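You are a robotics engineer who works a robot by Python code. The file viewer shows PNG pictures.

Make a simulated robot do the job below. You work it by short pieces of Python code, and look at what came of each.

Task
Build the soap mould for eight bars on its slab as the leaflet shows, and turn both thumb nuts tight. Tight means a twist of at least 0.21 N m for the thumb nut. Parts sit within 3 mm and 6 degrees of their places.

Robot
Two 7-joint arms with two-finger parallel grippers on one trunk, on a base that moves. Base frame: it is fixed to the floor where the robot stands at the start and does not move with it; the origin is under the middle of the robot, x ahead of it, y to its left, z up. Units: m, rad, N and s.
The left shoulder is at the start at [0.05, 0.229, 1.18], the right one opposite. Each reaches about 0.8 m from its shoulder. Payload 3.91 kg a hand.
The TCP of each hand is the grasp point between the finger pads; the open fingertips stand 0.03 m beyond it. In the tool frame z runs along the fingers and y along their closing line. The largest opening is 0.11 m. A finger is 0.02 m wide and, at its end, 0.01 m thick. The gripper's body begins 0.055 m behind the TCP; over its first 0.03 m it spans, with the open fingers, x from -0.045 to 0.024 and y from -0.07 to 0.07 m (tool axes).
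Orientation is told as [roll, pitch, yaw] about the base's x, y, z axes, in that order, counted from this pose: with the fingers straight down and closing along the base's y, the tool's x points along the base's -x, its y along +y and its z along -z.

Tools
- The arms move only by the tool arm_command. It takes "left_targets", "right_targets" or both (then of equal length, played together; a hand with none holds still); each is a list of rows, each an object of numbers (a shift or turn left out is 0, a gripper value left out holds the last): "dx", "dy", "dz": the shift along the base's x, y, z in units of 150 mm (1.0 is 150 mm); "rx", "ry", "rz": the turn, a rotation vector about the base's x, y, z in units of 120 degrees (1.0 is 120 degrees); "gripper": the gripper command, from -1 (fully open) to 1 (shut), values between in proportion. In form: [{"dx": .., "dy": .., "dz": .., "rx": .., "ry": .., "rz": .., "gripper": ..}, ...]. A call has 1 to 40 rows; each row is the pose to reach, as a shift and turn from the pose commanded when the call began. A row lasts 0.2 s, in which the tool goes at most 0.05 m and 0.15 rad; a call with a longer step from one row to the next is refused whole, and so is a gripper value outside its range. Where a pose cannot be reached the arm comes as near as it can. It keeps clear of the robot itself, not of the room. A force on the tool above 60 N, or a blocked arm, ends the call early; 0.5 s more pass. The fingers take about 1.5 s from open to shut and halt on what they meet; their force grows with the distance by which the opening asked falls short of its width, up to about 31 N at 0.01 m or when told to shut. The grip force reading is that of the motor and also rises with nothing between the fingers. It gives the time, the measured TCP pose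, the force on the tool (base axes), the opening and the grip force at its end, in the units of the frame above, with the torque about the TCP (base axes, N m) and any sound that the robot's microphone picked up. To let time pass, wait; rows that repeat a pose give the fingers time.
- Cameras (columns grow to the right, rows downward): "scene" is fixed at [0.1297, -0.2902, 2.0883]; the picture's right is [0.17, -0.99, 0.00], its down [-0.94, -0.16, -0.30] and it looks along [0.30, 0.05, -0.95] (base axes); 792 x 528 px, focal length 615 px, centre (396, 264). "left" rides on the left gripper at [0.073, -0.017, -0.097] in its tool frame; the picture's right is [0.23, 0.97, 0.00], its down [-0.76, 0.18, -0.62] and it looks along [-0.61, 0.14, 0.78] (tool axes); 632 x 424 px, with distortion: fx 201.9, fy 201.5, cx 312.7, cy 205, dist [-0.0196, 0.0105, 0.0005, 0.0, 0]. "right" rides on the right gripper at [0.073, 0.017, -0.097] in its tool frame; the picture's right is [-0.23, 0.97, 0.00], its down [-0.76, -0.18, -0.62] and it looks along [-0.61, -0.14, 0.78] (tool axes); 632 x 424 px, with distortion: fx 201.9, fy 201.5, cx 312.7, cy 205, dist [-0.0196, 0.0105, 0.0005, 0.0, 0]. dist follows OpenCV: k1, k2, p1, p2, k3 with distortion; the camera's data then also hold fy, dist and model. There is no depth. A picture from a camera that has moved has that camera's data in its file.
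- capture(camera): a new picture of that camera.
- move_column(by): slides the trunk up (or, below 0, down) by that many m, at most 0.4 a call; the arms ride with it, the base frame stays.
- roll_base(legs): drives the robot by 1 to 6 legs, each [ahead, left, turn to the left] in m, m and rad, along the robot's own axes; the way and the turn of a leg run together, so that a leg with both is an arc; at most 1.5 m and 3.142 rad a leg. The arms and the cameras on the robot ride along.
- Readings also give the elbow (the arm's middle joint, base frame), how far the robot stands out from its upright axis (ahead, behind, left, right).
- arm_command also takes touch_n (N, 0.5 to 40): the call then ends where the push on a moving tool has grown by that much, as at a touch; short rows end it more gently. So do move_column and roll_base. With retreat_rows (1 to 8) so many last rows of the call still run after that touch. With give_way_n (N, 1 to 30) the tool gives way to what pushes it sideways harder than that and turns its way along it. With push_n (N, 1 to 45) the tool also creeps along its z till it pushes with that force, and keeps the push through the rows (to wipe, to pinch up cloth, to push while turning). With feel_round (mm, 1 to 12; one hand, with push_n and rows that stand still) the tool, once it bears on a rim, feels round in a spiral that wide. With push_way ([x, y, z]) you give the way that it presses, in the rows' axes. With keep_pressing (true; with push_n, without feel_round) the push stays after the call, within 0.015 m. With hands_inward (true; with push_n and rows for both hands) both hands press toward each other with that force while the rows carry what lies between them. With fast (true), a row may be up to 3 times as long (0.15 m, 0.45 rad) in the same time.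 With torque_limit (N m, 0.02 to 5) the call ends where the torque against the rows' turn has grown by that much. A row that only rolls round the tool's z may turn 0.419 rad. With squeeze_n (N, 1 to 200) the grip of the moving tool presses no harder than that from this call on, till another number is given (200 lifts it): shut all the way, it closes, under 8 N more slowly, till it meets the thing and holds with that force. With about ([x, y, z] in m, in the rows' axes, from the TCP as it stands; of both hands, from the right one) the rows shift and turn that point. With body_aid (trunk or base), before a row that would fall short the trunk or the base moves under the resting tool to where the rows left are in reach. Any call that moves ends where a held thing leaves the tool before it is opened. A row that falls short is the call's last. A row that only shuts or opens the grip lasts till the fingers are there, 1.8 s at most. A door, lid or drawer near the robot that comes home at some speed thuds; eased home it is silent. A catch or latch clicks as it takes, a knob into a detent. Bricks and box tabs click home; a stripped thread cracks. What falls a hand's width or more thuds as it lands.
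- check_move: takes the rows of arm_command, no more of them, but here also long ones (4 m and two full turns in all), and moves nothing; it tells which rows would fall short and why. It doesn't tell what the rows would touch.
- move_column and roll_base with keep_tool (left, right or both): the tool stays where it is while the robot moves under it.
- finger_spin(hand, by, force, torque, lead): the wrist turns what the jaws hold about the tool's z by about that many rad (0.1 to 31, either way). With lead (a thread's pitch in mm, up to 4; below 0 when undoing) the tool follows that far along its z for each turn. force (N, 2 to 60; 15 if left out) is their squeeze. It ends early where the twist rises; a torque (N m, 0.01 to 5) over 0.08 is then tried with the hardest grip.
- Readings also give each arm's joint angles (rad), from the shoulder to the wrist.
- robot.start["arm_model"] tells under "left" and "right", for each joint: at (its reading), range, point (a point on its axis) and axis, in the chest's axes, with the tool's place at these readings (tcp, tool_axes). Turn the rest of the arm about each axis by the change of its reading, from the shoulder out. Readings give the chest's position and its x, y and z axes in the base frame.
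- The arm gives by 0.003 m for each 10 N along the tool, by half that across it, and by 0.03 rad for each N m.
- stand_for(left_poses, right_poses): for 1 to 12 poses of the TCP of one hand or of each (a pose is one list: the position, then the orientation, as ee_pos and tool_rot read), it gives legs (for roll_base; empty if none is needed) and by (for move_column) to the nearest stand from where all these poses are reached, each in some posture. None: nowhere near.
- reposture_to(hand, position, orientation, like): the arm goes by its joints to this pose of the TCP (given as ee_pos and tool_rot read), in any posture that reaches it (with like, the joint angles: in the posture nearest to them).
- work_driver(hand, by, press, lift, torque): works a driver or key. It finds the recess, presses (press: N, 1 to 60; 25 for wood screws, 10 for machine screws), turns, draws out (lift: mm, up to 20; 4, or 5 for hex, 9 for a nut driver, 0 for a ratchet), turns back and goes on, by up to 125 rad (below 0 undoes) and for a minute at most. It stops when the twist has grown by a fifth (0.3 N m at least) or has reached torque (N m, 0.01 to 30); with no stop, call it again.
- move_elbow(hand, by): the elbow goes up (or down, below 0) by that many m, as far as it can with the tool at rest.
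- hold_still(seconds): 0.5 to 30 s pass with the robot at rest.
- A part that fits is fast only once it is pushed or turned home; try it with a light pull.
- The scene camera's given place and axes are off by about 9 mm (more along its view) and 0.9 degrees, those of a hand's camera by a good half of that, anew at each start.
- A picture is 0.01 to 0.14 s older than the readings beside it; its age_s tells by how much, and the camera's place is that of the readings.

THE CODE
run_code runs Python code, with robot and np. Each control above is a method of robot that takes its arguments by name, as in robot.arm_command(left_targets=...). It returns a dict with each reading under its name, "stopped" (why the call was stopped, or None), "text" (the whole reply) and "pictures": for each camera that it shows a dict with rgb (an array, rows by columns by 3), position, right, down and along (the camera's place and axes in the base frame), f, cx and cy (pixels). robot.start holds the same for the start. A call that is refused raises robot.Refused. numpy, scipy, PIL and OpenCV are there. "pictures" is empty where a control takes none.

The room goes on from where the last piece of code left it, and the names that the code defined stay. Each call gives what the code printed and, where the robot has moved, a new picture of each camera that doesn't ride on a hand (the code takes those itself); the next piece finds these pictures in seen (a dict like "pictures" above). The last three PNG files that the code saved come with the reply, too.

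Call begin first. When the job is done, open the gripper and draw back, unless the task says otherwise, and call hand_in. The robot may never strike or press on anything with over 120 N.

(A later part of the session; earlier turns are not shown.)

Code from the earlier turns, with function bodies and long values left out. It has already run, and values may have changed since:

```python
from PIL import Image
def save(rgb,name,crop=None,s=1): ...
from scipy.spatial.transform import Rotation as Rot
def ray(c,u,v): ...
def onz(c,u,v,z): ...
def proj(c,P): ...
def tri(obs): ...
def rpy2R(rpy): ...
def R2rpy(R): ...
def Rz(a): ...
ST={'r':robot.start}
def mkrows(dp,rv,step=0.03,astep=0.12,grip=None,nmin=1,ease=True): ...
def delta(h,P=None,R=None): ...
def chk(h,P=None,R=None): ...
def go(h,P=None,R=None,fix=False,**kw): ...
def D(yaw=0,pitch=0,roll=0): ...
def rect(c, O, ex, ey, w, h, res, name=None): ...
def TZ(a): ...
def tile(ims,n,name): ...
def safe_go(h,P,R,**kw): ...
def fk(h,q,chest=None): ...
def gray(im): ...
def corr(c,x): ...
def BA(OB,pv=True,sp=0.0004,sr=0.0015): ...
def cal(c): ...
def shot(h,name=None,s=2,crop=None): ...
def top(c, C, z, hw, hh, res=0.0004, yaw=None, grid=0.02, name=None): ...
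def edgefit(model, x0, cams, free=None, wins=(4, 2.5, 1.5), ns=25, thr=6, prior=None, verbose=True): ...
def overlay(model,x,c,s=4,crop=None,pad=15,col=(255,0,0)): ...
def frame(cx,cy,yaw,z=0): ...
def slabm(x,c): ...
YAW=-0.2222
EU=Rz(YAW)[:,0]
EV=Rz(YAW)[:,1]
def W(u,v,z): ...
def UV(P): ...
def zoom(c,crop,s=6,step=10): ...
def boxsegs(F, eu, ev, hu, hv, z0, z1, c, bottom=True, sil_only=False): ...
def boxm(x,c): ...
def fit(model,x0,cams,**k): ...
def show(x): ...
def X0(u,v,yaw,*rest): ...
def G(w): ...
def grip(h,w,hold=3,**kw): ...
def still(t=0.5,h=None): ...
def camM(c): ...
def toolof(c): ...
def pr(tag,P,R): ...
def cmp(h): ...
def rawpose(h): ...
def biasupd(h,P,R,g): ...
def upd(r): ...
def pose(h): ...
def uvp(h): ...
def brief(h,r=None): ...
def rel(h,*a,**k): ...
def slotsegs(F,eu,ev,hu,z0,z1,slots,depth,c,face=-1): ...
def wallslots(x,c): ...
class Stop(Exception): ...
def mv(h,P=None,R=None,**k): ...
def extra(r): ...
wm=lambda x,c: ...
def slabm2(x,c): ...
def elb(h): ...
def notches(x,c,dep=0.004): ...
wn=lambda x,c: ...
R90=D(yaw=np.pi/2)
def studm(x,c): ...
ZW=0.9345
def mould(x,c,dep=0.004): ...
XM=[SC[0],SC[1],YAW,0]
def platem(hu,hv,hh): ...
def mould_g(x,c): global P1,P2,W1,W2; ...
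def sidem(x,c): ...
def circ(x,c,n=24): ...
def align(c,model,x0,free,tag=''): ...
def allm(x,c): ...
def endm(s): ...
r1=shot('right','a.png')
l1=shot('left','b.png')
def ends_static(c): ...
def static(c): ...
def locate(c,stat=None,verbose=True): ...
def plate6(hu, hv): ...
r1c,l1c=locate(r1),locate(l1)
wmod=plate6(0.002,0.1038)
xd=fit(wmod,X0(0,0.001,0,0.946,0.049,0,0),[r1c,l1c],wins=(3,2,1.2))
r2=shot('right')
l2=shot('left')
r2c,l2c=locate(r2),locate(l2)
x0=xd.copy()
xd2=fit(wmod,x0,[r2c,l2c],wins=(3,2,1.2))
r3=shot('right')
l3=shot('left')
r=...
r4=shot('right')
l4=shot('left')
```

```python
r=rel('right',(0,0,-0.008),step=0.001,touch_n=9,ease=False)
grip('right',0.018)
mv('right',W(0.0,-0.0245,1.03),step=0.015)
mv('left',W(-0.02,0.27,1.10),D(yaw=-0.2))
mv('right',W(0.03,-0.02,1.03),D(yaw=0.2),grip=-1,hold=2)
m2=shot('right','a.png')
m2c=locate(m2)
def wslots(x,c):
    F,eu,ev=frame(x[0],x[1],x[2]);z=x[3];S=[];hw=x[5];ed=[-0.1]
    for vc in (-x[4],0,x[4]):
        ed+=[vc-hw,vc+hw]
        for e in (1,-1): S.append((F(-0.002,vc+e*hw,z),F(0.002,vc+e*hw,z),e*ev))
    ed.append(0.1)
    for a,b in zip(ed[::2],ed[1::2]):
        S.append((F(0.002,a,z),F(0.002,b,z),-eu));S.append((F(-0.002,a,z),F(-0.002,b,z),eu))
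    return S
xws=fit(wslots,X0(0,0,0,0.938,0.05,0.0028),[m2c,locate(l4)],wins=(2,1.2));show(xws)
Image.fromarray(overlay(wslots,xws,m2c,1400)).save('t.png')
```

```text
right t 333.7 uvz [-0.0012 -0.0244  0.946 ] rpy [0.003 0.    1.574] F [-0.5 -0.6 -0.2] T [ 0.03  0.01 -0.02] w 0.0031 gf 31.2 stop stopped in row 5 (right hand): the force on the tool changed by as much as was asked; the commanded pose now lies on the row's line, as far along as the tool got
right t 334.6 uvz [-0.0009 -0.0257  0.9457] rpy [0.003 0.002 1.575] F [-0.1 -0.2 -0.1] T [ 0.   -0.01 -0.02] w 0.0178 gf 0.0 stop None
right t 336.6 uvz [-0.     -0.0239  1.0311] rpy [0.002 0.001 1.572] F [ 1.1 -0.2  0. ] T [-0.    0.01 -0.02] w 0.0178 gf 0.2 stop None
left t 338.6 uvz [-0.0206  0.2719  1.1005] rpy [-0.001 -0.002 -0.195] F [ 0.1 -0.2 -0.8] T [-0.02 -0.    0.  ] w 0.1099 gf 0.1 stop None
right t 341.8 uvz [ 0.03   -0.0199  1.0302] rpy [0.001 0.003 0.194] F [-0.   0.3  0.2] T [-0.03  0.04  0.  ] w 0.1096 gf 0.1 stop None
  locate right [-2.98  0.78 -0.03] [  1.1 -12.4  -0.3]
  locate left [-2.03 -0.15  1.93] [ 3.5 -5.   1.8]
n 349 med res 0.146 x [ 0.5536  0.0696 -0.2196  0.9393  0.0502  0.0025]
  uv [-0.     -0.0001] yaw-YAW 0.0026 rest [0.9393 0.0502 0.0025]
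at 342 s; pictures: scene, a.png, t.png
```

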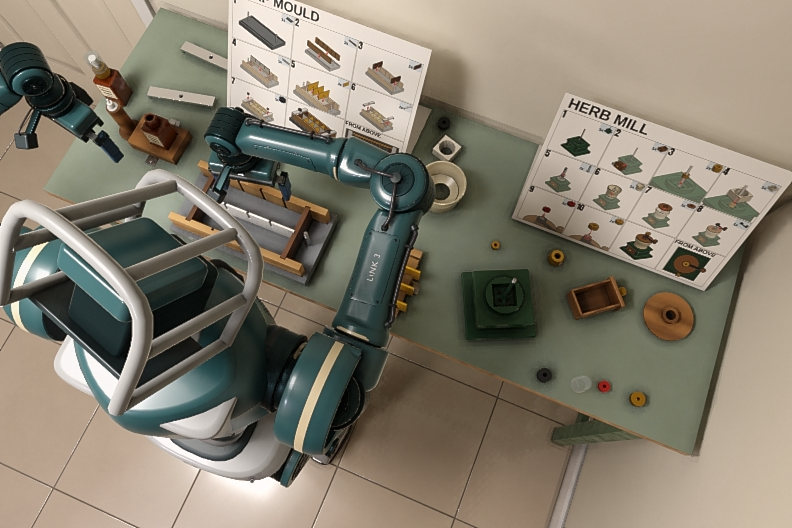

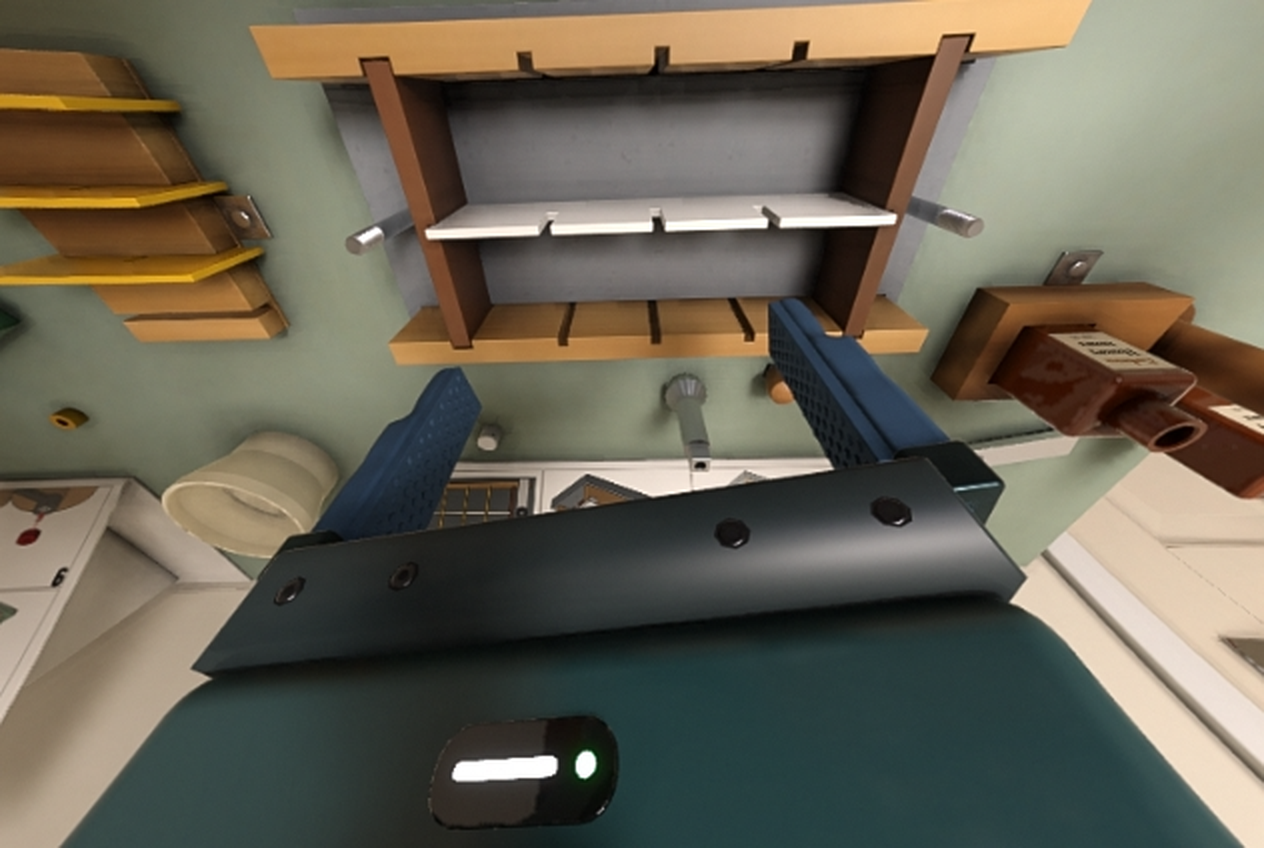

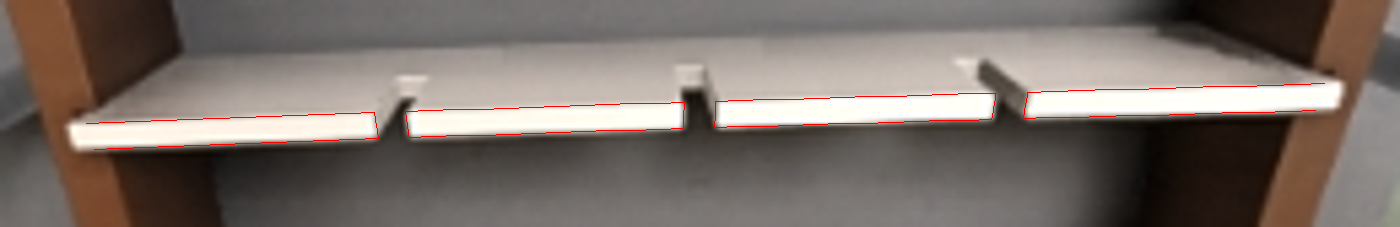

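```python
def pick_cross(u):
    mv('right',W(u,-0.25,1.03),D(yaw=0.9),grip=G(0.02))
    mv('right',W(u,-0.333,0.985),R90,hold=1);elb('right')
    mv('right',W(u,-0.333,0.955),R90,step=0.012,touch_n=4)
    mv('right',W(u,-0.333,0.9225),R90,step=0.008,touch_n=4)
    grip('right',0.0)
    assert 0.002<ST['r']['right_width']<0.005
    for d,s in ((0.008,0.002),(0.032,0.004)):
        r=rel('right',(0,0,d),step=s,hold=1,touch_n=8)
        if r['stopped']: raise Stop(r['stopped'])
    return shot('right')
ymod=plate6(0.002,0.059)
def over_cross(v):
    mv('right',pose('right')[0]*[1,1,0]+[0,0,1.028],R90,step=0.012)
    mv('right',W(-0.01,-0.18,1.028),D(yaw=0.6),step=0.015,astep=0.1)
    mv('right',W(-0.028,v,1.028),D(),step=0.015,astep=0.1);elb('right')
    mv('right',W(-0.028,v,1.001),D(),step=0.008,hold=1,touch_n=3)
g1=pick_cross(0.0235)
over_cross(0.05)
r1=shot('right','a.png')
ym=platem(0.002,0.059,0.050)
xm,xe=align(r1,ym,X0(0,0.05,-np.pi/2,0.9435),[0,1,3])
Image.fromarray(overlay(lambda x,c:mould(xm,c)+ym(xe,c),None,r1,7,crop=(220,90,380,230))).save('t.png')
```

```text
right t 344.3 uvz [ 0.0242 -0.249   1.031 ] rpy [-0.001  0.002  0.909] F [ 0.6 -0.2 -0.6] T [ 0.01 -0.01  0.  ] w 0.0203 gf 0.0 stop None
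right t 346.3 uvz [ 0.0222 -0.3337  0.9844] rpy [ 0.003 -0.006  1.568] F [ 0.9  0.1 -0.3] T [0.02 0.   0.  ] w 0.0203 gf 0.0 stop None
  elbow [-0.1088 -0.6004  1.2238] [1.749, 1.065, -1.861, 2.253, 1.56, -1.408, -0.393]
right t 348.0 uvz [ 0.0241 -0.3331  0.9543] rpy [0.    0.003 1.564] F [-0.7  0.5 -0.1] T [-0.01 -0.   -0.01] w 0.0203 gf 0.1 stop None
right t 349.8 uvz [ 0.0246 -0.333   0.9235] rpy [0.    0.003 1.572] F [0.1 0.3 0.6] T [-0.   -0.03  0.04] w 0.0203 gf 0.0 stop None
right t 350.9 uvz [ 0.024  -0.3325  0.9235] rpy [0.005 0.004 1.571] F [-2.   0.4  0.2] T [-0.02  0.14 -0.02] w 0.003 gf 31.4 stop None
right t 352.5 uvz [ 0.0235 -0.3325  0.9313] rpy [0.001 0.003 1.572] F [-1.5 -0.6  0.7] T [0.   0.03 0.01] w 0.003 gf 31.0 stop None
right t 354.9 uvz [ 0.0237 -0.3322  0.9639] rpy [-0.     0.003  1.575] F [ 0.1 -0.2  0.1] T [-0.01 -0.02 -0.02] w 0.003 gf 30.9 stop None
right t 356.8 uvz [ 0.0235 -0.3327  1.0281] rpy [ 0.002 -0.006  1.574] F [-0.6  1.3  0.5] T [ 0.01 -0.01  0.  ] w 0.003 gf 31.4 stop None
right t 359.9 uvz [-0.0099 -0.18    1.0271] rpy [ 0.002 -0.002  0.597] F [-0.7  0.6  0. ] T [ 0.03  0.02 -0.01] w 0.003 gf 31.3 stop None
right t 363.8 uvz [-0.0285  0.0495  1.0288] rpy [-0.006 -0.    -0.002] F [-0.5  0.3 -0.8] T [ 0.04 -0.   -0.07] w 0.003 gf 30.8 stop None
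  elbow [ 0.012  -0.243   1.2641] [1.81, -0.251, -1.693, 1.56, 1.808, -1.4, 1.777]
right t 365.6 uvz [-0.0276  0.0494  1.0006] rpy [ 0.002  0.005 -0.001] F [ 0.4 -0.4  0.8] T [-0.03  0.03  0.01] w 0.003 gf 31.1 stop None
 mould [0.0009 0.0022] -0.0007 0.0004 | part in mould uv [-0.0061  0.0497] yaw 0.0007 z 0.9472 | tool yaw in mould -0.0 rp [0.006  0.0021]
at 366 s; pictures: scene, a.png, t.png
```

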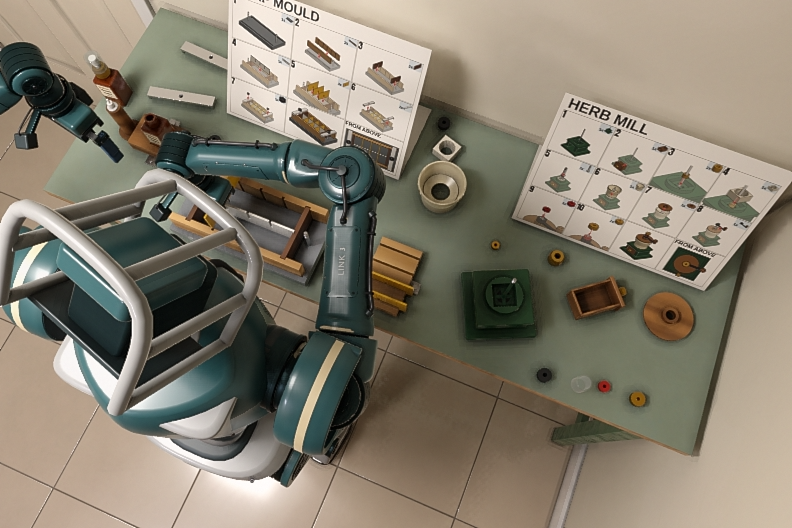

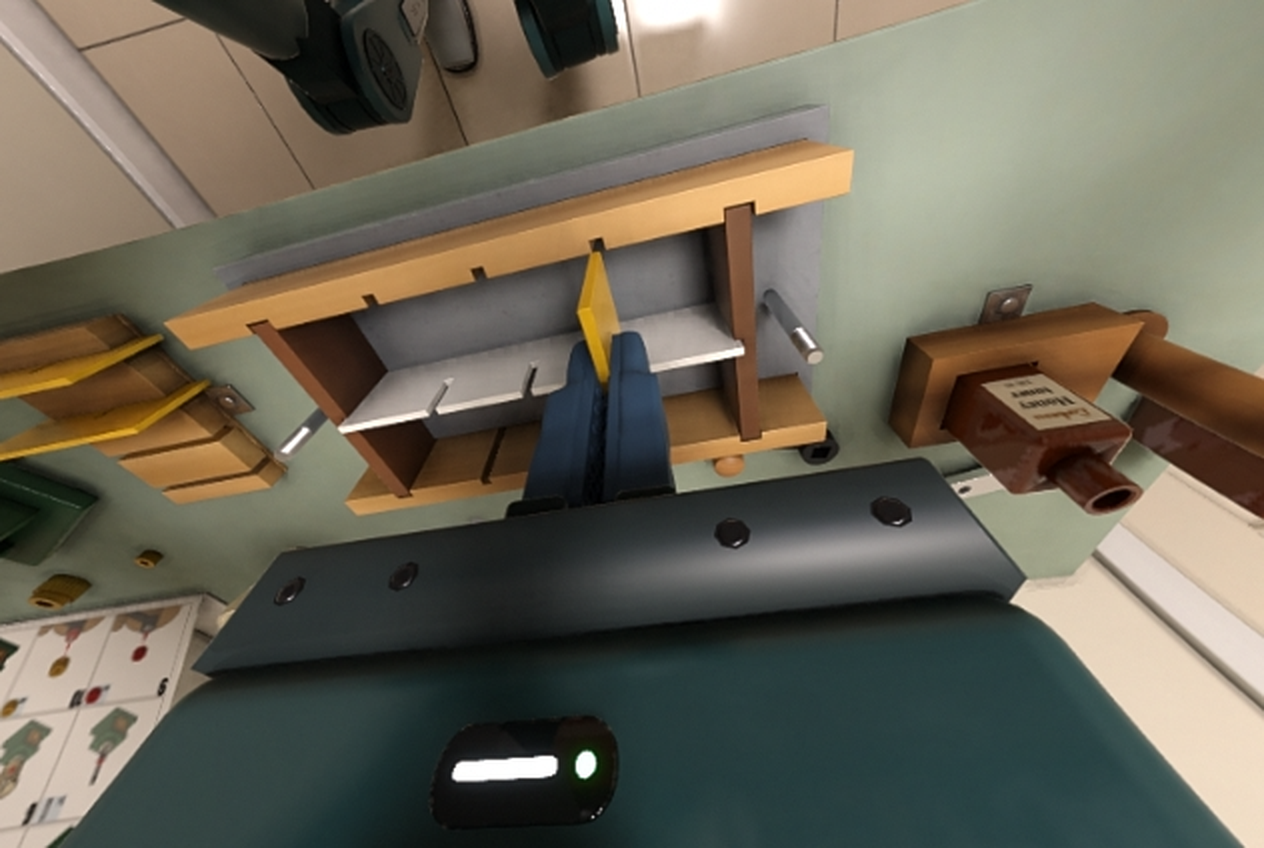

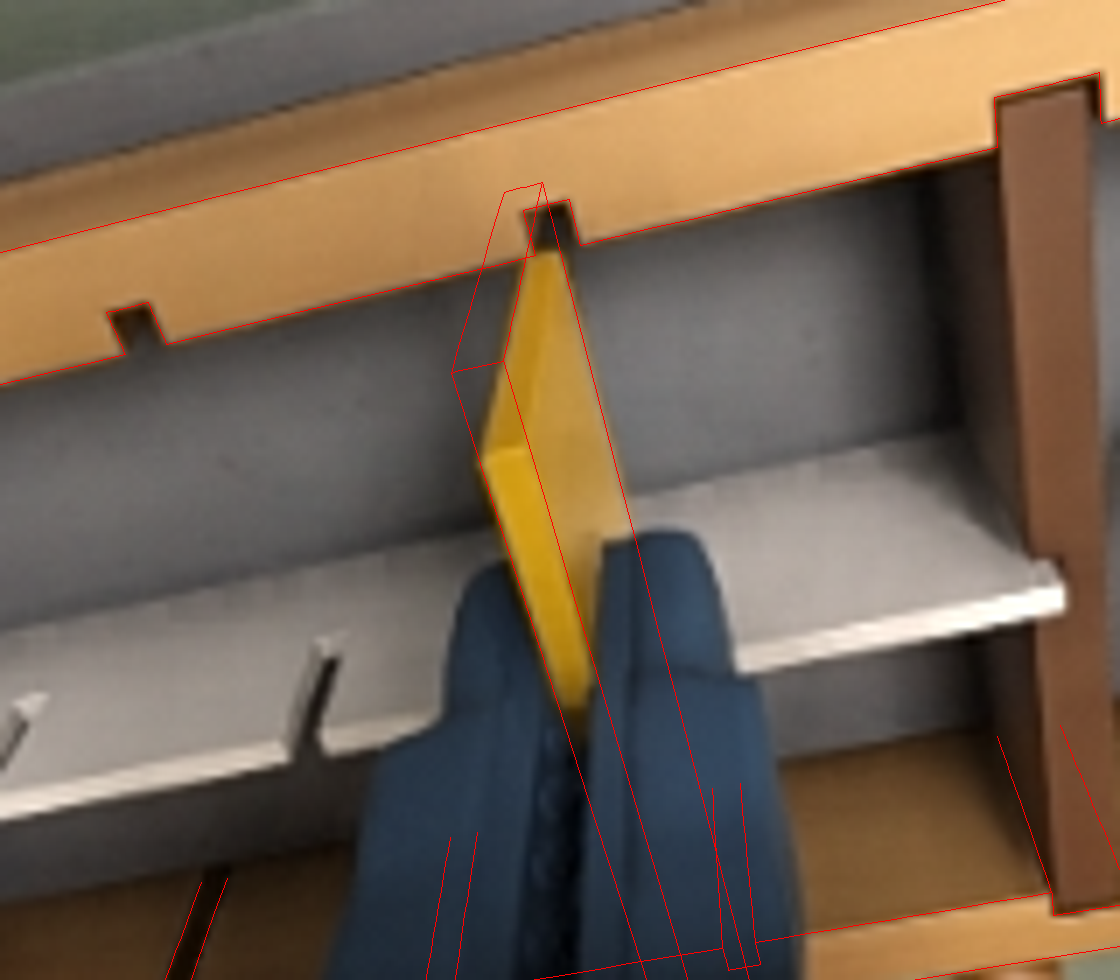

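```python
safe_go('left',W(0.02,0.23,1.04),D(yaw=-1.0),hold=1);elb('left')
r1=shot('right');l1=shot('left','b.png')
def static(c): return mould(XM,c)+ends_static(c)
def crossfit(r,l=None,off=0.028,free=(0,1,3),show_=True):
    rc=locate(r);P,R=toolof(rc);yaw=R2rpy(R)[2];C_=P-R[:,0]*off
    cams=[rc]+([locate(l)] if l is not None else [])
    x=fit(ymod,[C_[0],C_[1],yaw-np.pi/2,P[2]-0.0575,0.050,0,0],cams,free=free,wins=(2.5,1.5,1),verbose=False,prior=[100,100,20,200,300,20,20])
    q=UV([x[0],x[1],x[3]]);print('  divider bottom centre',q,'yaw',round(x[2]+np.pi/2-YAW,4),x[4:],'| tool',UV(P),R2rpy(R)-[0,0,YAW])
    return x,cams
xc,cams=crossfit(r1)
xc,cams=crossfit(r1,l1,free=(0,1,2,3,4))
tile([overlay(lambda x,c:static(c)+ymod(xc,c),None,cams[0],7,crop=(250,100,350,200)),overlay(ymod,xc,cams[1],700)],2,'t.png')
```

```text
left t 367.8 uvz [0.0209 0.2291 1.0407] rpy [-0.     0.001 -1.003] F [0.2 0.3 0.2] T [ 0.03 -0.03 -0.02] w 0.1099 gf 0.0 stop None
  elbow [-0.2037  0.4188  1.1691] [0.993, 1.37, -0.824, 2.183, 1.583, -1.78, -0.229]
  locate right [-0.1   1.57 -0.69] [ 1.6 -7.8 -0.2]
  divider bottom centre [0.003  0.049  0.9422] yaw -0.0003 [0.05 0.   0.  ] | tool [-0.0261  0.0492  0.9997] [ 0.0042  0.0102 -0.0003]
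  locate right [-0.1   1.57 -0.69] [ 1.6 -7.8 -0.2]
  locate left [-0.26 -0.48  4.63] [ 9.9  0.5 -1.8]
  divider bottom centre [0.0025 0.0493 0.9411] yaw -0.0 [0.0525 0.     0.    ] | tool [-0.0261  0.0492  0.9997] [ 0.0042  0.0102 -0.0003]
at 368 s; pictures: scene, b.png, t.png
```

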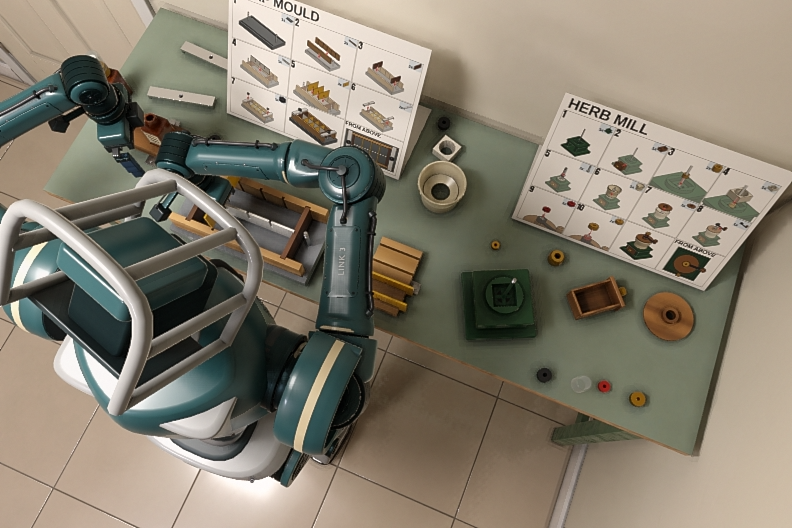

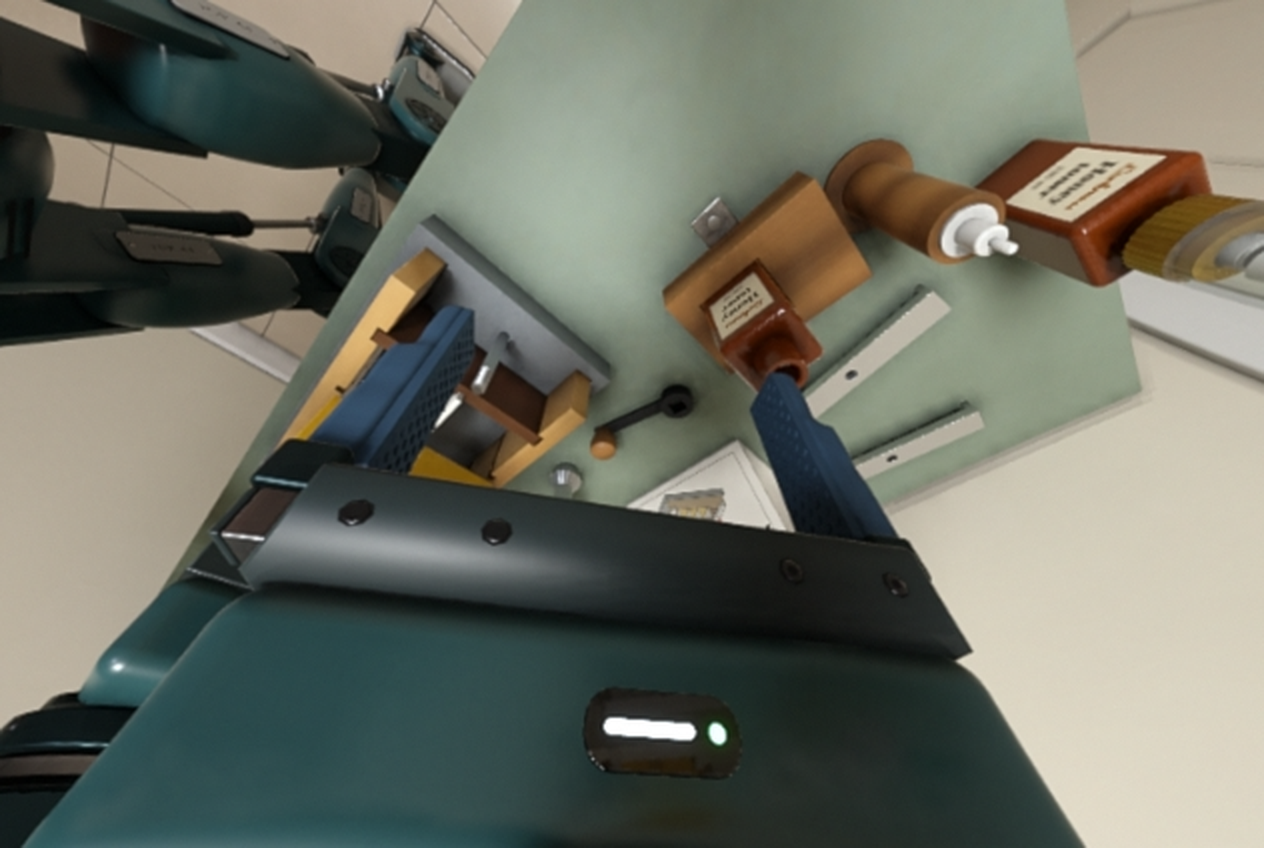

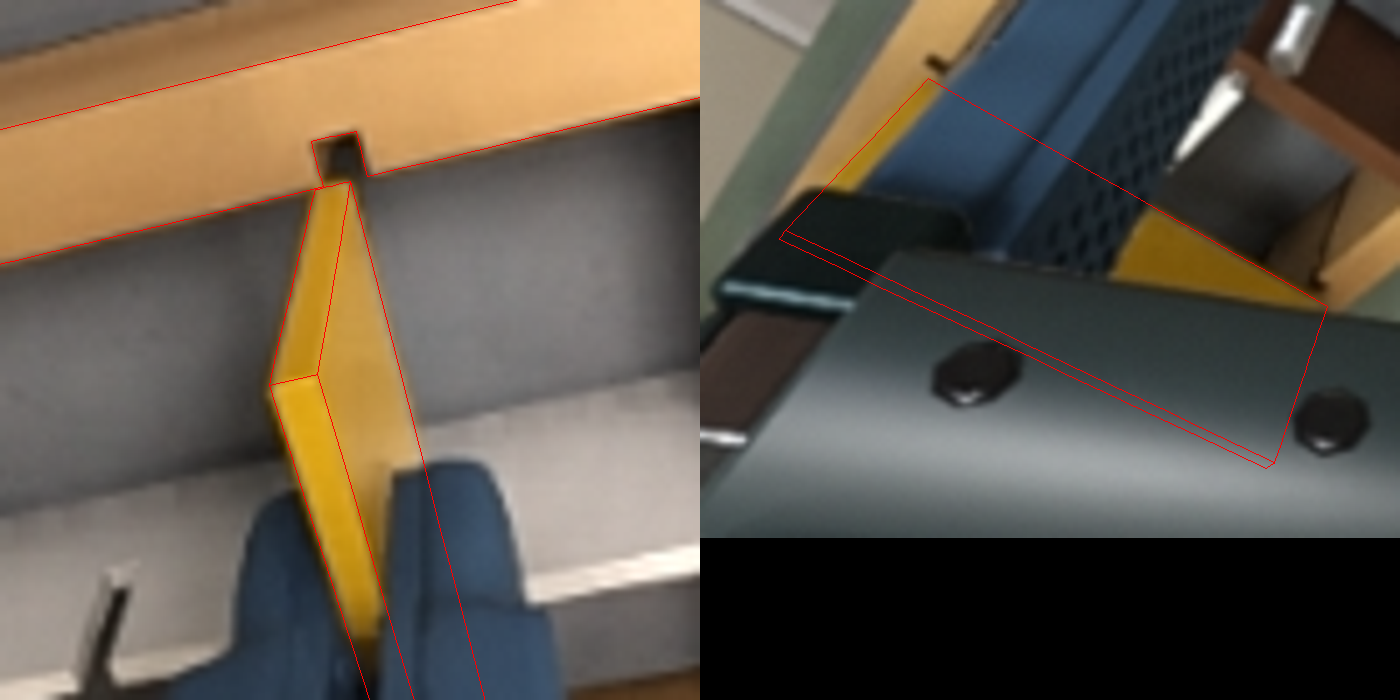

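```python
mv('left',W(-0.02,0.28,1.11),D(yaw=-0.3))
rel('right',-EU*0.0026+EV*0.0008+np.array([0,0,-0.001]),hold=1)
r=rel('right',(0,0,-0.004),step=0.001,touch_n=2.5,ease=False)
r2=shot('right')
xc,cams=crossfit(r2)
tile([overlay(lambda x,c:static(c)+ymod(xc,c),None,cams[0],7,crop=(250,100,350,200)),zoom(r2,(250,100,350,200),7)],2,'t.png')
```

```text
left t 369.8 uvz [-0.0202  0.2797  1.1102] rpy [ 0.    -0.002 -0.294] F [-0.  -0.3  0.7] T [ 0.02 -0.01  0.02] w 0.1099 gf 0.2 stop None
right t 370.5 uvz [-0.0308  0.0502  0.9994] rpy [ 0.002  0.003 -0.   ] F [ 0.6  0.4 -0.2] T [-0.    0.02  0.01] w 0.003 gf 31.7 stop None
right t 371.7 uvz [-0.03    0.05    0.9956] rpy [ 0.002  0.004 -0.002] F [ 0.5  0.1 -0.1] T [-0.01  0.05  0.02] w 0.003 gf 31.4 stop None
  locate right [-2.33  0.75  0.15] [-1.7 -8.5  1.1]
  divider bottom centre [-0.0008  0.05    0.9393] yaw -0.0005 [0.05 0.   0.  ] | tool [-0.029   0.0498  0.9947] [ 0.004   0.0106 -0.0005]
at 372 s; pictures: scene, t.png
```

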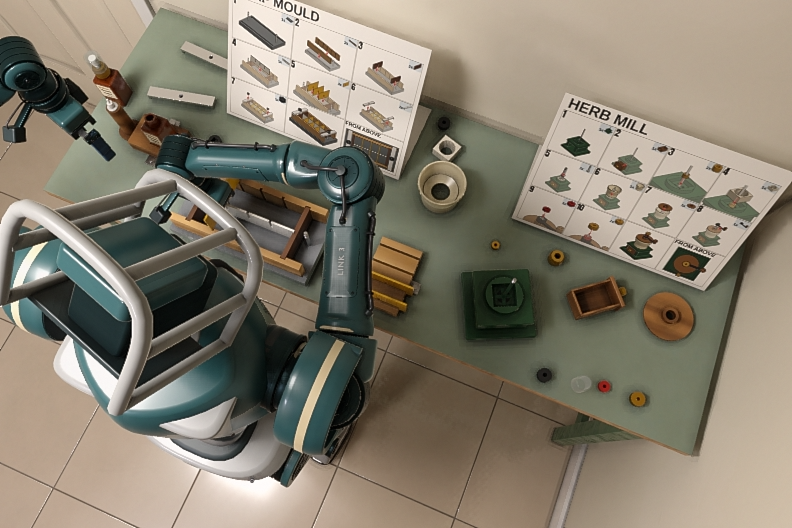

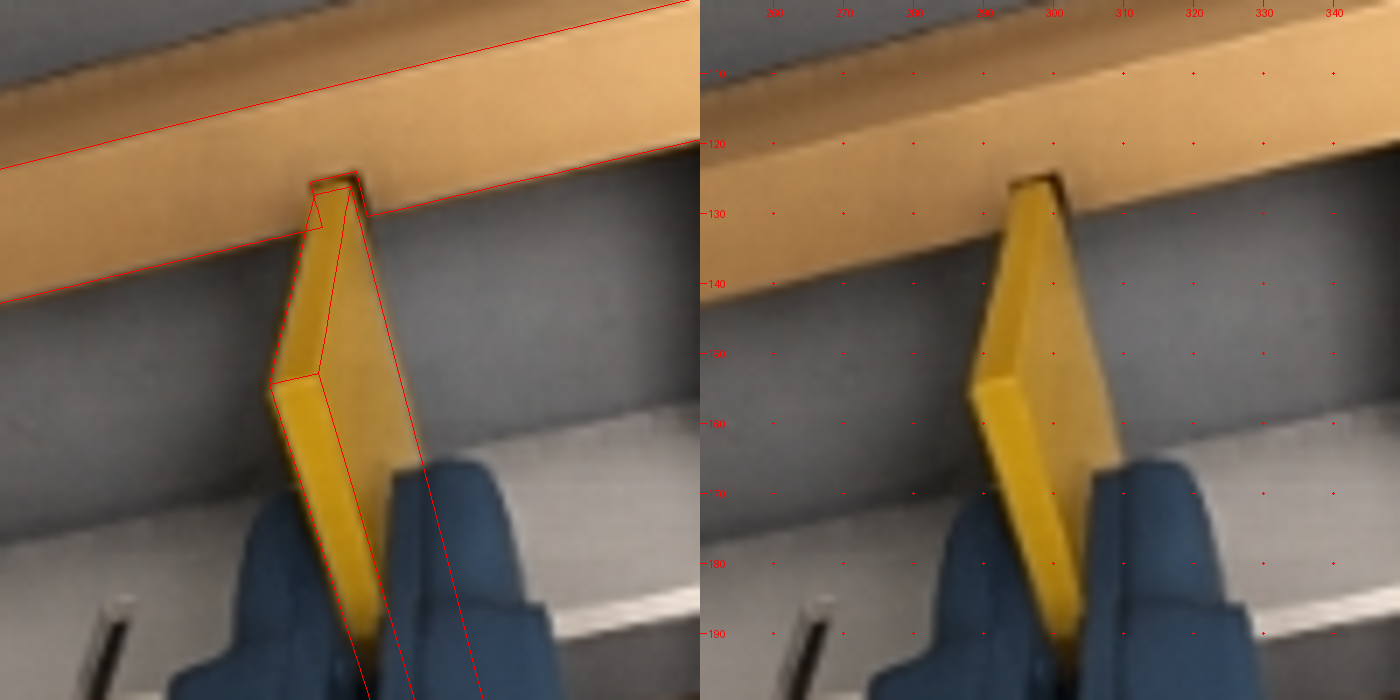

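```python
r=rel('right',EU*0.0004+np.array([0,0,-0.0005]),hold=1)
r=rel('right',(0,0,-0.010),step=0.001,touch_n=3,ease=False)
r3=shot('right')
if not r['stopped']:
    r=rel('right',(0,0,-0.046),step=0.002,touch_n=4,ease=False)
r4=shot('right')
tile([zoom(c,(250,100,350,200),7) for c in (r3,r4)],2,'t.png')
```

```text
right t 372.1 uvz [-0.03    0.05    0.9956] rpy [ 0.002  0.004 -0.002] F [-0.2  0.5 -0.8] T [-0.01 -0.01 -0.02] w 0.003 gf 31.4 stop None
right t 374.4 uvz [-0.0303  0.0505  0.9858] rpy [0.003 0.003 0.001] F [ 0.6 -1.2  0. ] T [-0.03  0.02  0.01] w 0.003 gf 31.0 stop None
right t 379.1 uvz [-0.0304  0.0507  0.9476] rpy [ 0.003  0.004 -0.002] F [0.5 0.  0.6] T [-0.04 -0.02  0.01] w 0.003 gf 31.0 stop stopped in row 21 (right hand): the force on the tool changed by as much as was asked; the commanded pose now lies on the row's line, as far along as the tool got
at 379 s; pictures: scene, t.png
```

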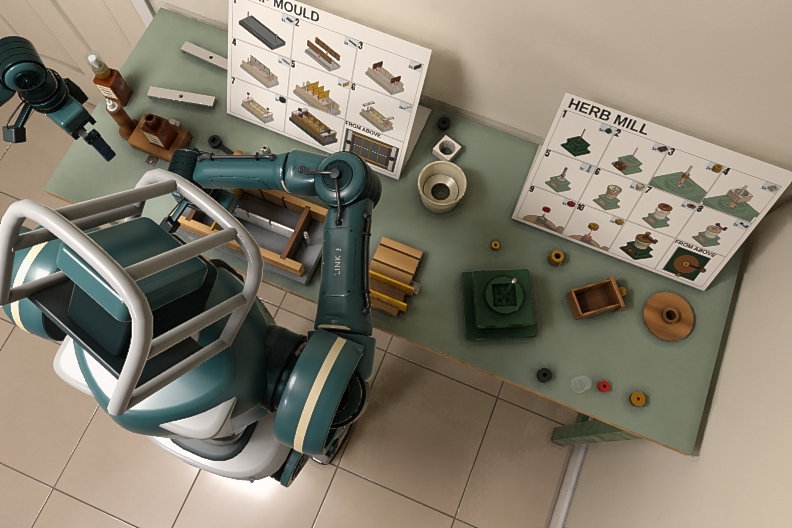

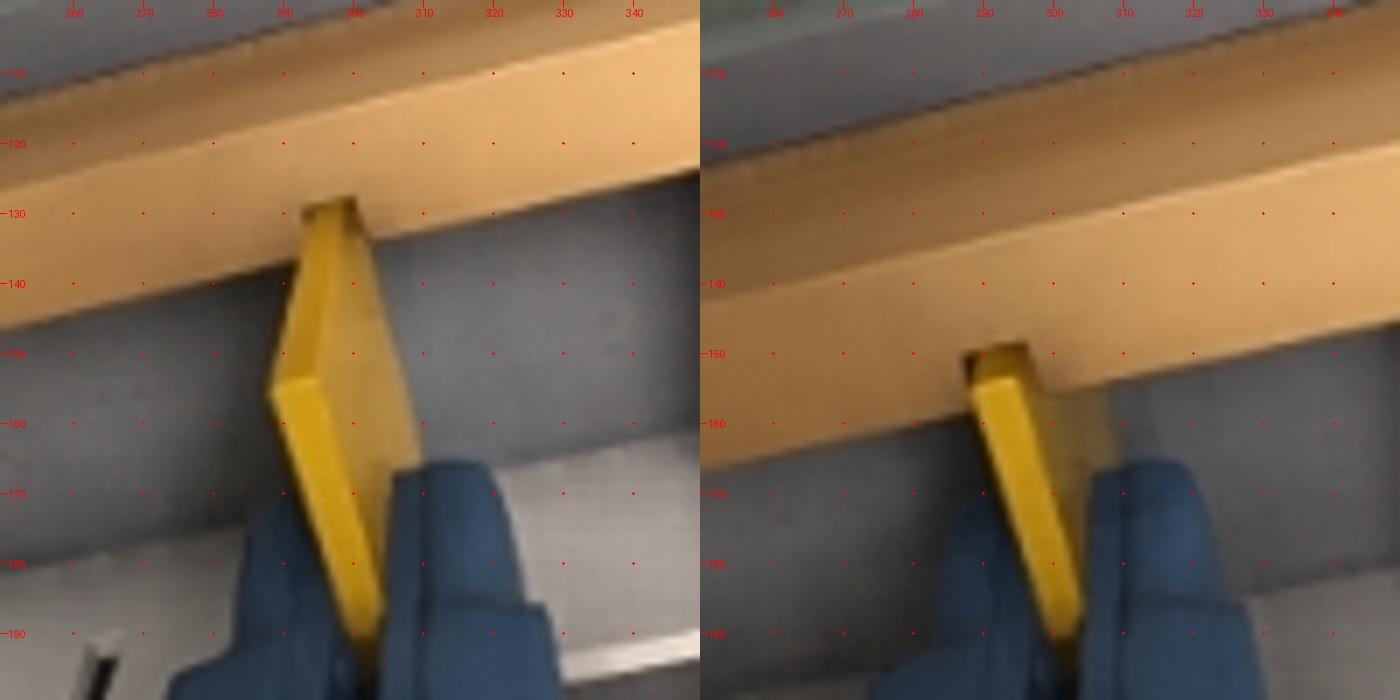

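```python
def finish_cross():
    r=rel('right',(0,0,-0.008),step=0.001,touch_n=9,ease=False)
    grip('right',0.016)
    mv('right',pose('right')[0]*[1,1,0]+[0,0,1.03],step=0.012)
finish_cross()
g1=pick_cross(-0.0133)
over_cross(0.0)
r1=shot('right','a.png')
ymod=plate6(0.002,0.059)
def crossfit(r,off=0.028):
    rc=locate(r);P,R=toolof(rc);yaw=R2rpy(R)[2];C_=P-R[:,0]*off
    x=fit(ymod,[C_[0],C_[1],yaw-np.pi/2,P[2]-0.0585,0.052,0,0],[rc],free=(0,1,3),wins=(2.5,1.5,1),verbose=False,prior=[100,100,20,400,300,20,20])
    q=UV([x[0],x[1],x[3]]);print('  divider bottom centre',q,'yaw',round(x[2]+np.pi/2-YAW,4),'| tool',UV(P),R2rpy(R)-[0,0,YAW])
    return x,rc
print('reference, first divider just before entry:');crossfit(r2)
xc,rc=crossfit(r1)
tile([overlay(lambda x,c:static(c)+ymod(xc,c),None,rc,7,crop=(250,100,350,200)),zoom(r1,(250,100,350,200),7)],2,'t.png')
```

```text
right t 380.7 uvz [-0.0309  0.0507  0.9471] rpy [ 0.003  0.004 -0.   ] F [ 0.6 -1.6  1.6] T [-0.02 -0.04 -0.03] w 0.003 gf 31.4 stop stopped in row 5 (right hand): the force on the tool changed by as much as was asked; the commanded pose now lies on the row's line, as far along as the tool got
right t 381.6 uvz [-0.0309  0.0507  0.9471] rpy [ 0.003  0.004 -0.   ] F [ 0.  -0.3  0.4] T [ 0.01 -0.03  0.01] w 0.0161 gf 0.1 stop None
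right t 383.7 uvz [-0.0293  0.0506  1.0295] rpy [ 0.003  0.004 -0.   ] F [ 0.7 -0.1  0.1] T [-0.01 -0.    0.05] w 0.0161 gf 0.1 stop None
right t 386.8 uvz [-0.0139 -0.2493  1.0307] rpy [-0.003 -0.006  0.901] F [-0.4  0.4 -0.3] T [-0.02 -0.    0.  ] w 0.0203 gf 0.0 stop None
right t 388.9 uvz [-0.0135 -0.3341  0.9851] rpy [-0.001  0.006  1.576] F [ 0.2  0.4 -1.1] T [ 0.01 -0.01 -0.01] w 0.0203 gf 0.0 stop None
  elbow [-0.1212 -0.6066  1.219 ] [1.712, 1.119, -1.84, 2.386, 1.506, -1.433, -0.314]
right t 390.6 uvz [-0.0127 -0.3326  0.9556] rpy [-0.001 -0.003  1.566] F [-0.6  0.2  0.1] T [ 0.    0.03 -0.03] w 0.0203 gf 0.0 stop None
right t 392.5 uvz [-0.0145 -0.3331  0.9216] rpy [ 0.004 -0.002  1.575] F [-0.   0.2 -0.1] T [-0.01  0.06 -0.01] w 0.0203 gf 0.1 stop None
right t 393.4 uvz [-0.0133 -0.3329  0.9219] rpy [-0.001 -0.002  1.573] F [ 1.4 -0.2 -0.1] T [-0.   -0.08 -0.05] w 0.0032 gf 31.1 stop None
right t 395.1 uvz [-0.0124 -0.333   0.929 ] rpy [ 0.002 -0.001  1.575] F [-0.4  0.3  0.1] T [-0.01 -0.02 -0.03] w 0.0032 gf 31.4 stop None
right t 397.4 uvz [-0.0139 -0.3326  0.9613] rpy [ 0.003 -0.001  1.577] F [ 0.2 -0.3  0. ] T [-0.05 -0.02 -0.01] w 0.0032 gf 31.2 stop None
right t 399.3 uvz [-0.0141 -0.3319  1.0282] rpy [-0.001  0.008  1.567] F [ 0.9 -0.8  0.1] T [0.   0.   0.01] w 0.0032 gf 30.9 stop None
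right t 402.3 uvz [-0.0101 -0.1803  1.028 ] rpy [ 0.004 -0.003  0.6  ] F [ 0.5 -0.8 -0.6] T [-0.02  0.03  0.  ] w 0.0032 gf 30.6 stop None
right t 405.5 uvz [-0.0289  0.0014  1.0275] rpy [-0.002 -0.001  0.001] F [ 0.4  0.2 -0.7] T [0.01 0.02 0.02] w 0.0032 gf 31.5 stop None
  elbow [ 0.0248 -0.2919  1.2756] [1.82, -0.094, -1.714, 1.761, 1.785, -1.367, 1.813]
right t 407.2 uvz [-0.0276 -0.0009  1.0013] rpy [-0.001 -0.002  0.003] F [ 0.6  0.7 -0.6] T [-0.01  0.05 -0.02] w 0.0032 gf 31.1 stop None
reference, first divider just before entry:
  locate right [-2.33  0.75  0.15] [-1.7 -8.5  1.1]
  divider bottom centre [-0.0002  0.0497  0.9361] yaw -0.0005 | tool [-0.029   0.0498  0.9947] [ 0.004   0.0106 -0.0005]
  locate right [-2.43  1.07  0.16] [-0.6 -7.3  0.8]
  divider bottom centre [ 0.0037 -0.0032  0.9418] yaw 0.0025 | tool [-0.0257 -0.0027  1.0004] [-0.0011  0.0041  0.0025]
at 407 s; pictures: scene, a.png, t.png
```

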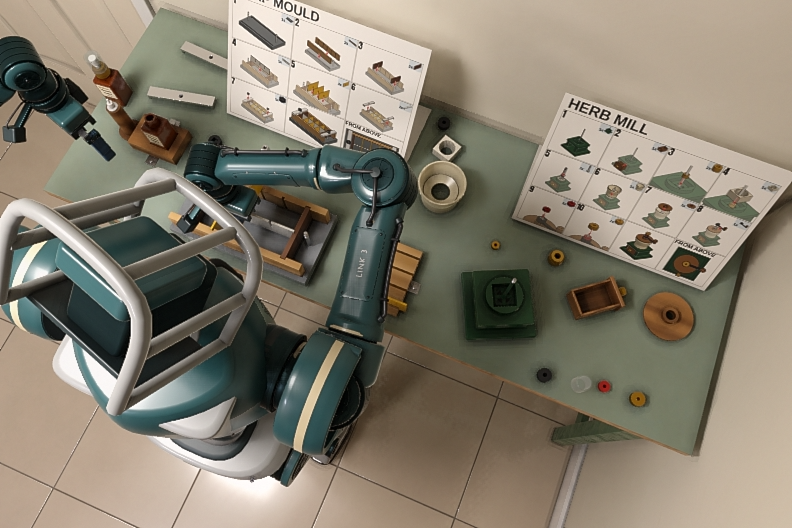

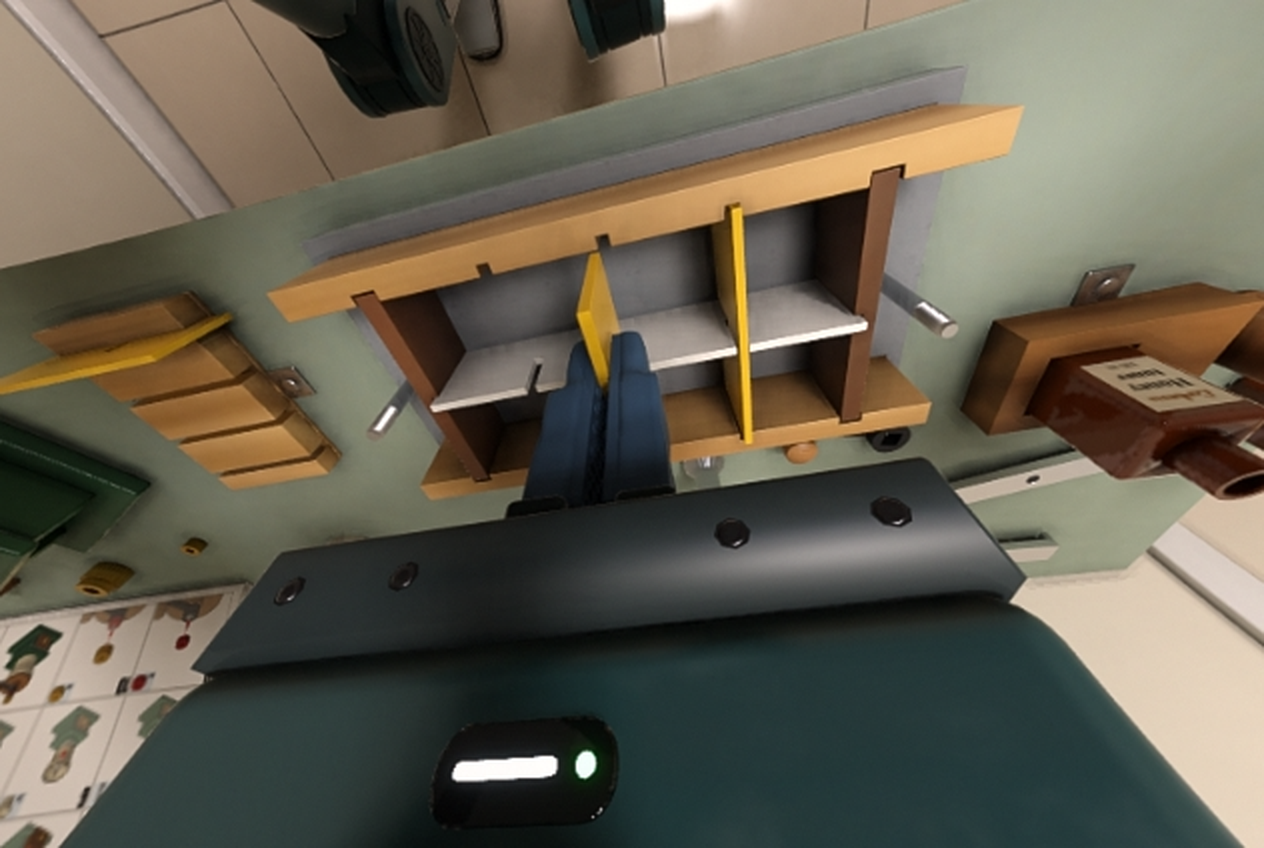

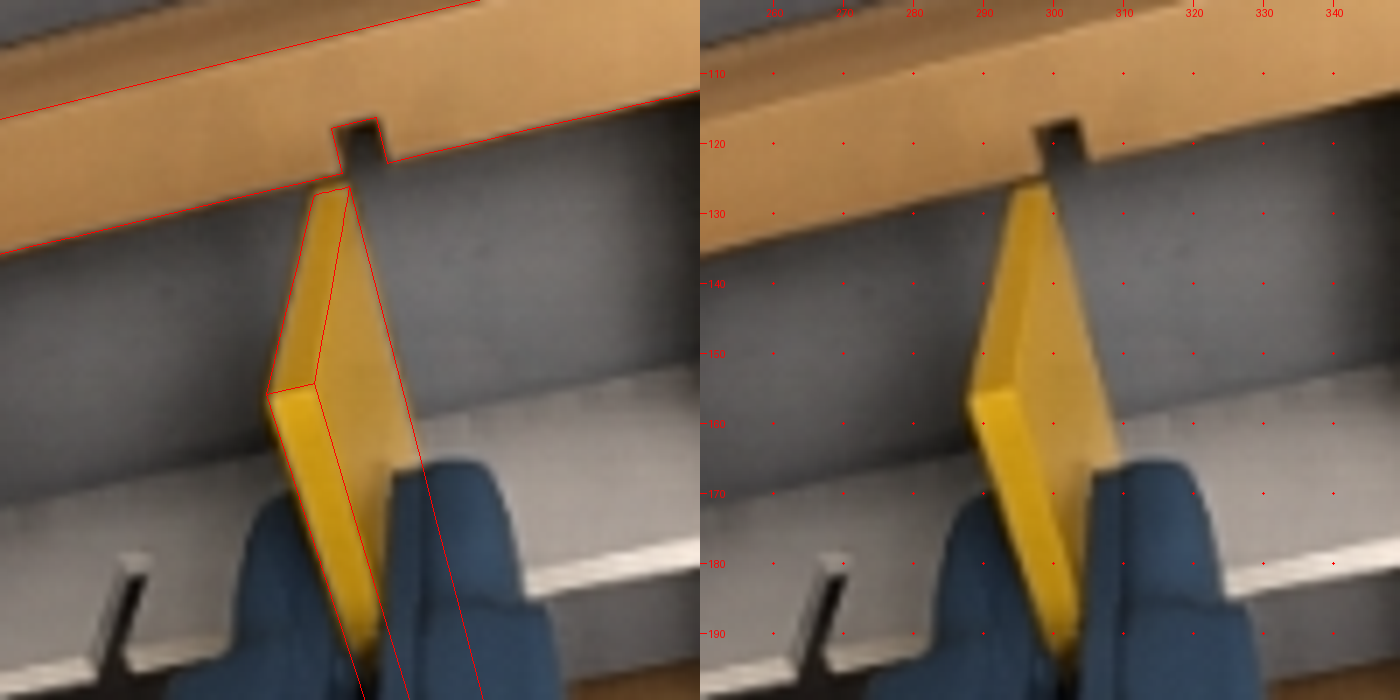

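```python
def insert_cross(xc,v):
    q=UV([xc[0],xc[1],xc[3]]);dy=xc[2]+np.pi/2-YAW
    rel('right',EU*(0.0-q[0])+EV*(v-0.0002-q[1]+0.028*dy)+np.array([0,0,-0.0012]),(0,0,-dy),hold=1)
    r=rel('right',(0,0,-0.004),step=0.001,touch_n=2.5,ease=False)
    r2=shot('right');xc,rc=crossfit(r2);q=UV([xc[0],xc[1],xc[3]])
    ims=[zoom(r2,(250,100,350,200),5)]
    if r['stopped'] or abs(q[0])>0.0009 or abs(q[1]-v+0.0002)>0.0007:
        tile(ims,3,'t.png');print('not lined up');return False,xc
    r=rel('right',(0,0,-0.010),step=0.001,touch_n=3,ease=False)
    ims.append(zoom(shot('right'),(250,100,350,200),5))
    if not r['stopped']:
        r=rel('right',(0,0,-0.046),step=0.002,touch_n=4,ease=False)
        ims.append(zoom(shot('right'),(250,100,350,200),5))
    tile(ims,3,'t.png');return pose('right')[0][2]<0.9495,xc
ok,xc=insert_cross(xc,0.0);print(ok)
```

```text
right t 407.9 uvz [-0.0309  0.002   1.0001] rpy [-0.001 -0.    -0.007] F [ 0.1  0.4 -1.1] T [ 0.02 -0.03  0.01] w 0.0032 gf 31.7 stop None
right t 409.1 uvz [-0.0309  0.0018  0.9965] rpy [-0.002 -0.001 -0.006] F [-0.9 -0.3 -0.6] T [-0.01 -0.01  0.01] w 0.0032 gf 31.0 stop None
  locate right [-2.1   0.59 -0.06] [ 0.2 -7.7 -0.8]
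  divider bottom centre [ 0.     -0.0001  0.9371] yaw -0.0064 | tool [-0.0293  0.0006  0.9956] [-0.0011  0.0043 -0.0064]
right t 411.3 uvz [-0.0304  0.002   0.986 ] rpy [-0.002 -0.001 -0.007] F [0.  0.  0.6] T [ 0.02  0.   -0.01] w 0.0032 gf 30.6 stop None
right t 416.4 uvz [-0.0304  0.0005  0.9445] rpy [-0.003 -0.001 -0.005] F [0.7 0.8 0.3] T [-0.    0.05 -0.02] w 0.0032 gf 31.4 stop stopped in row 23 (right hand): the force on the tool changed by as much as was asked; the commanded pose now lies on the row's line, as far along as the tool got
True
at 416 s; pictures: scene, t.png
```

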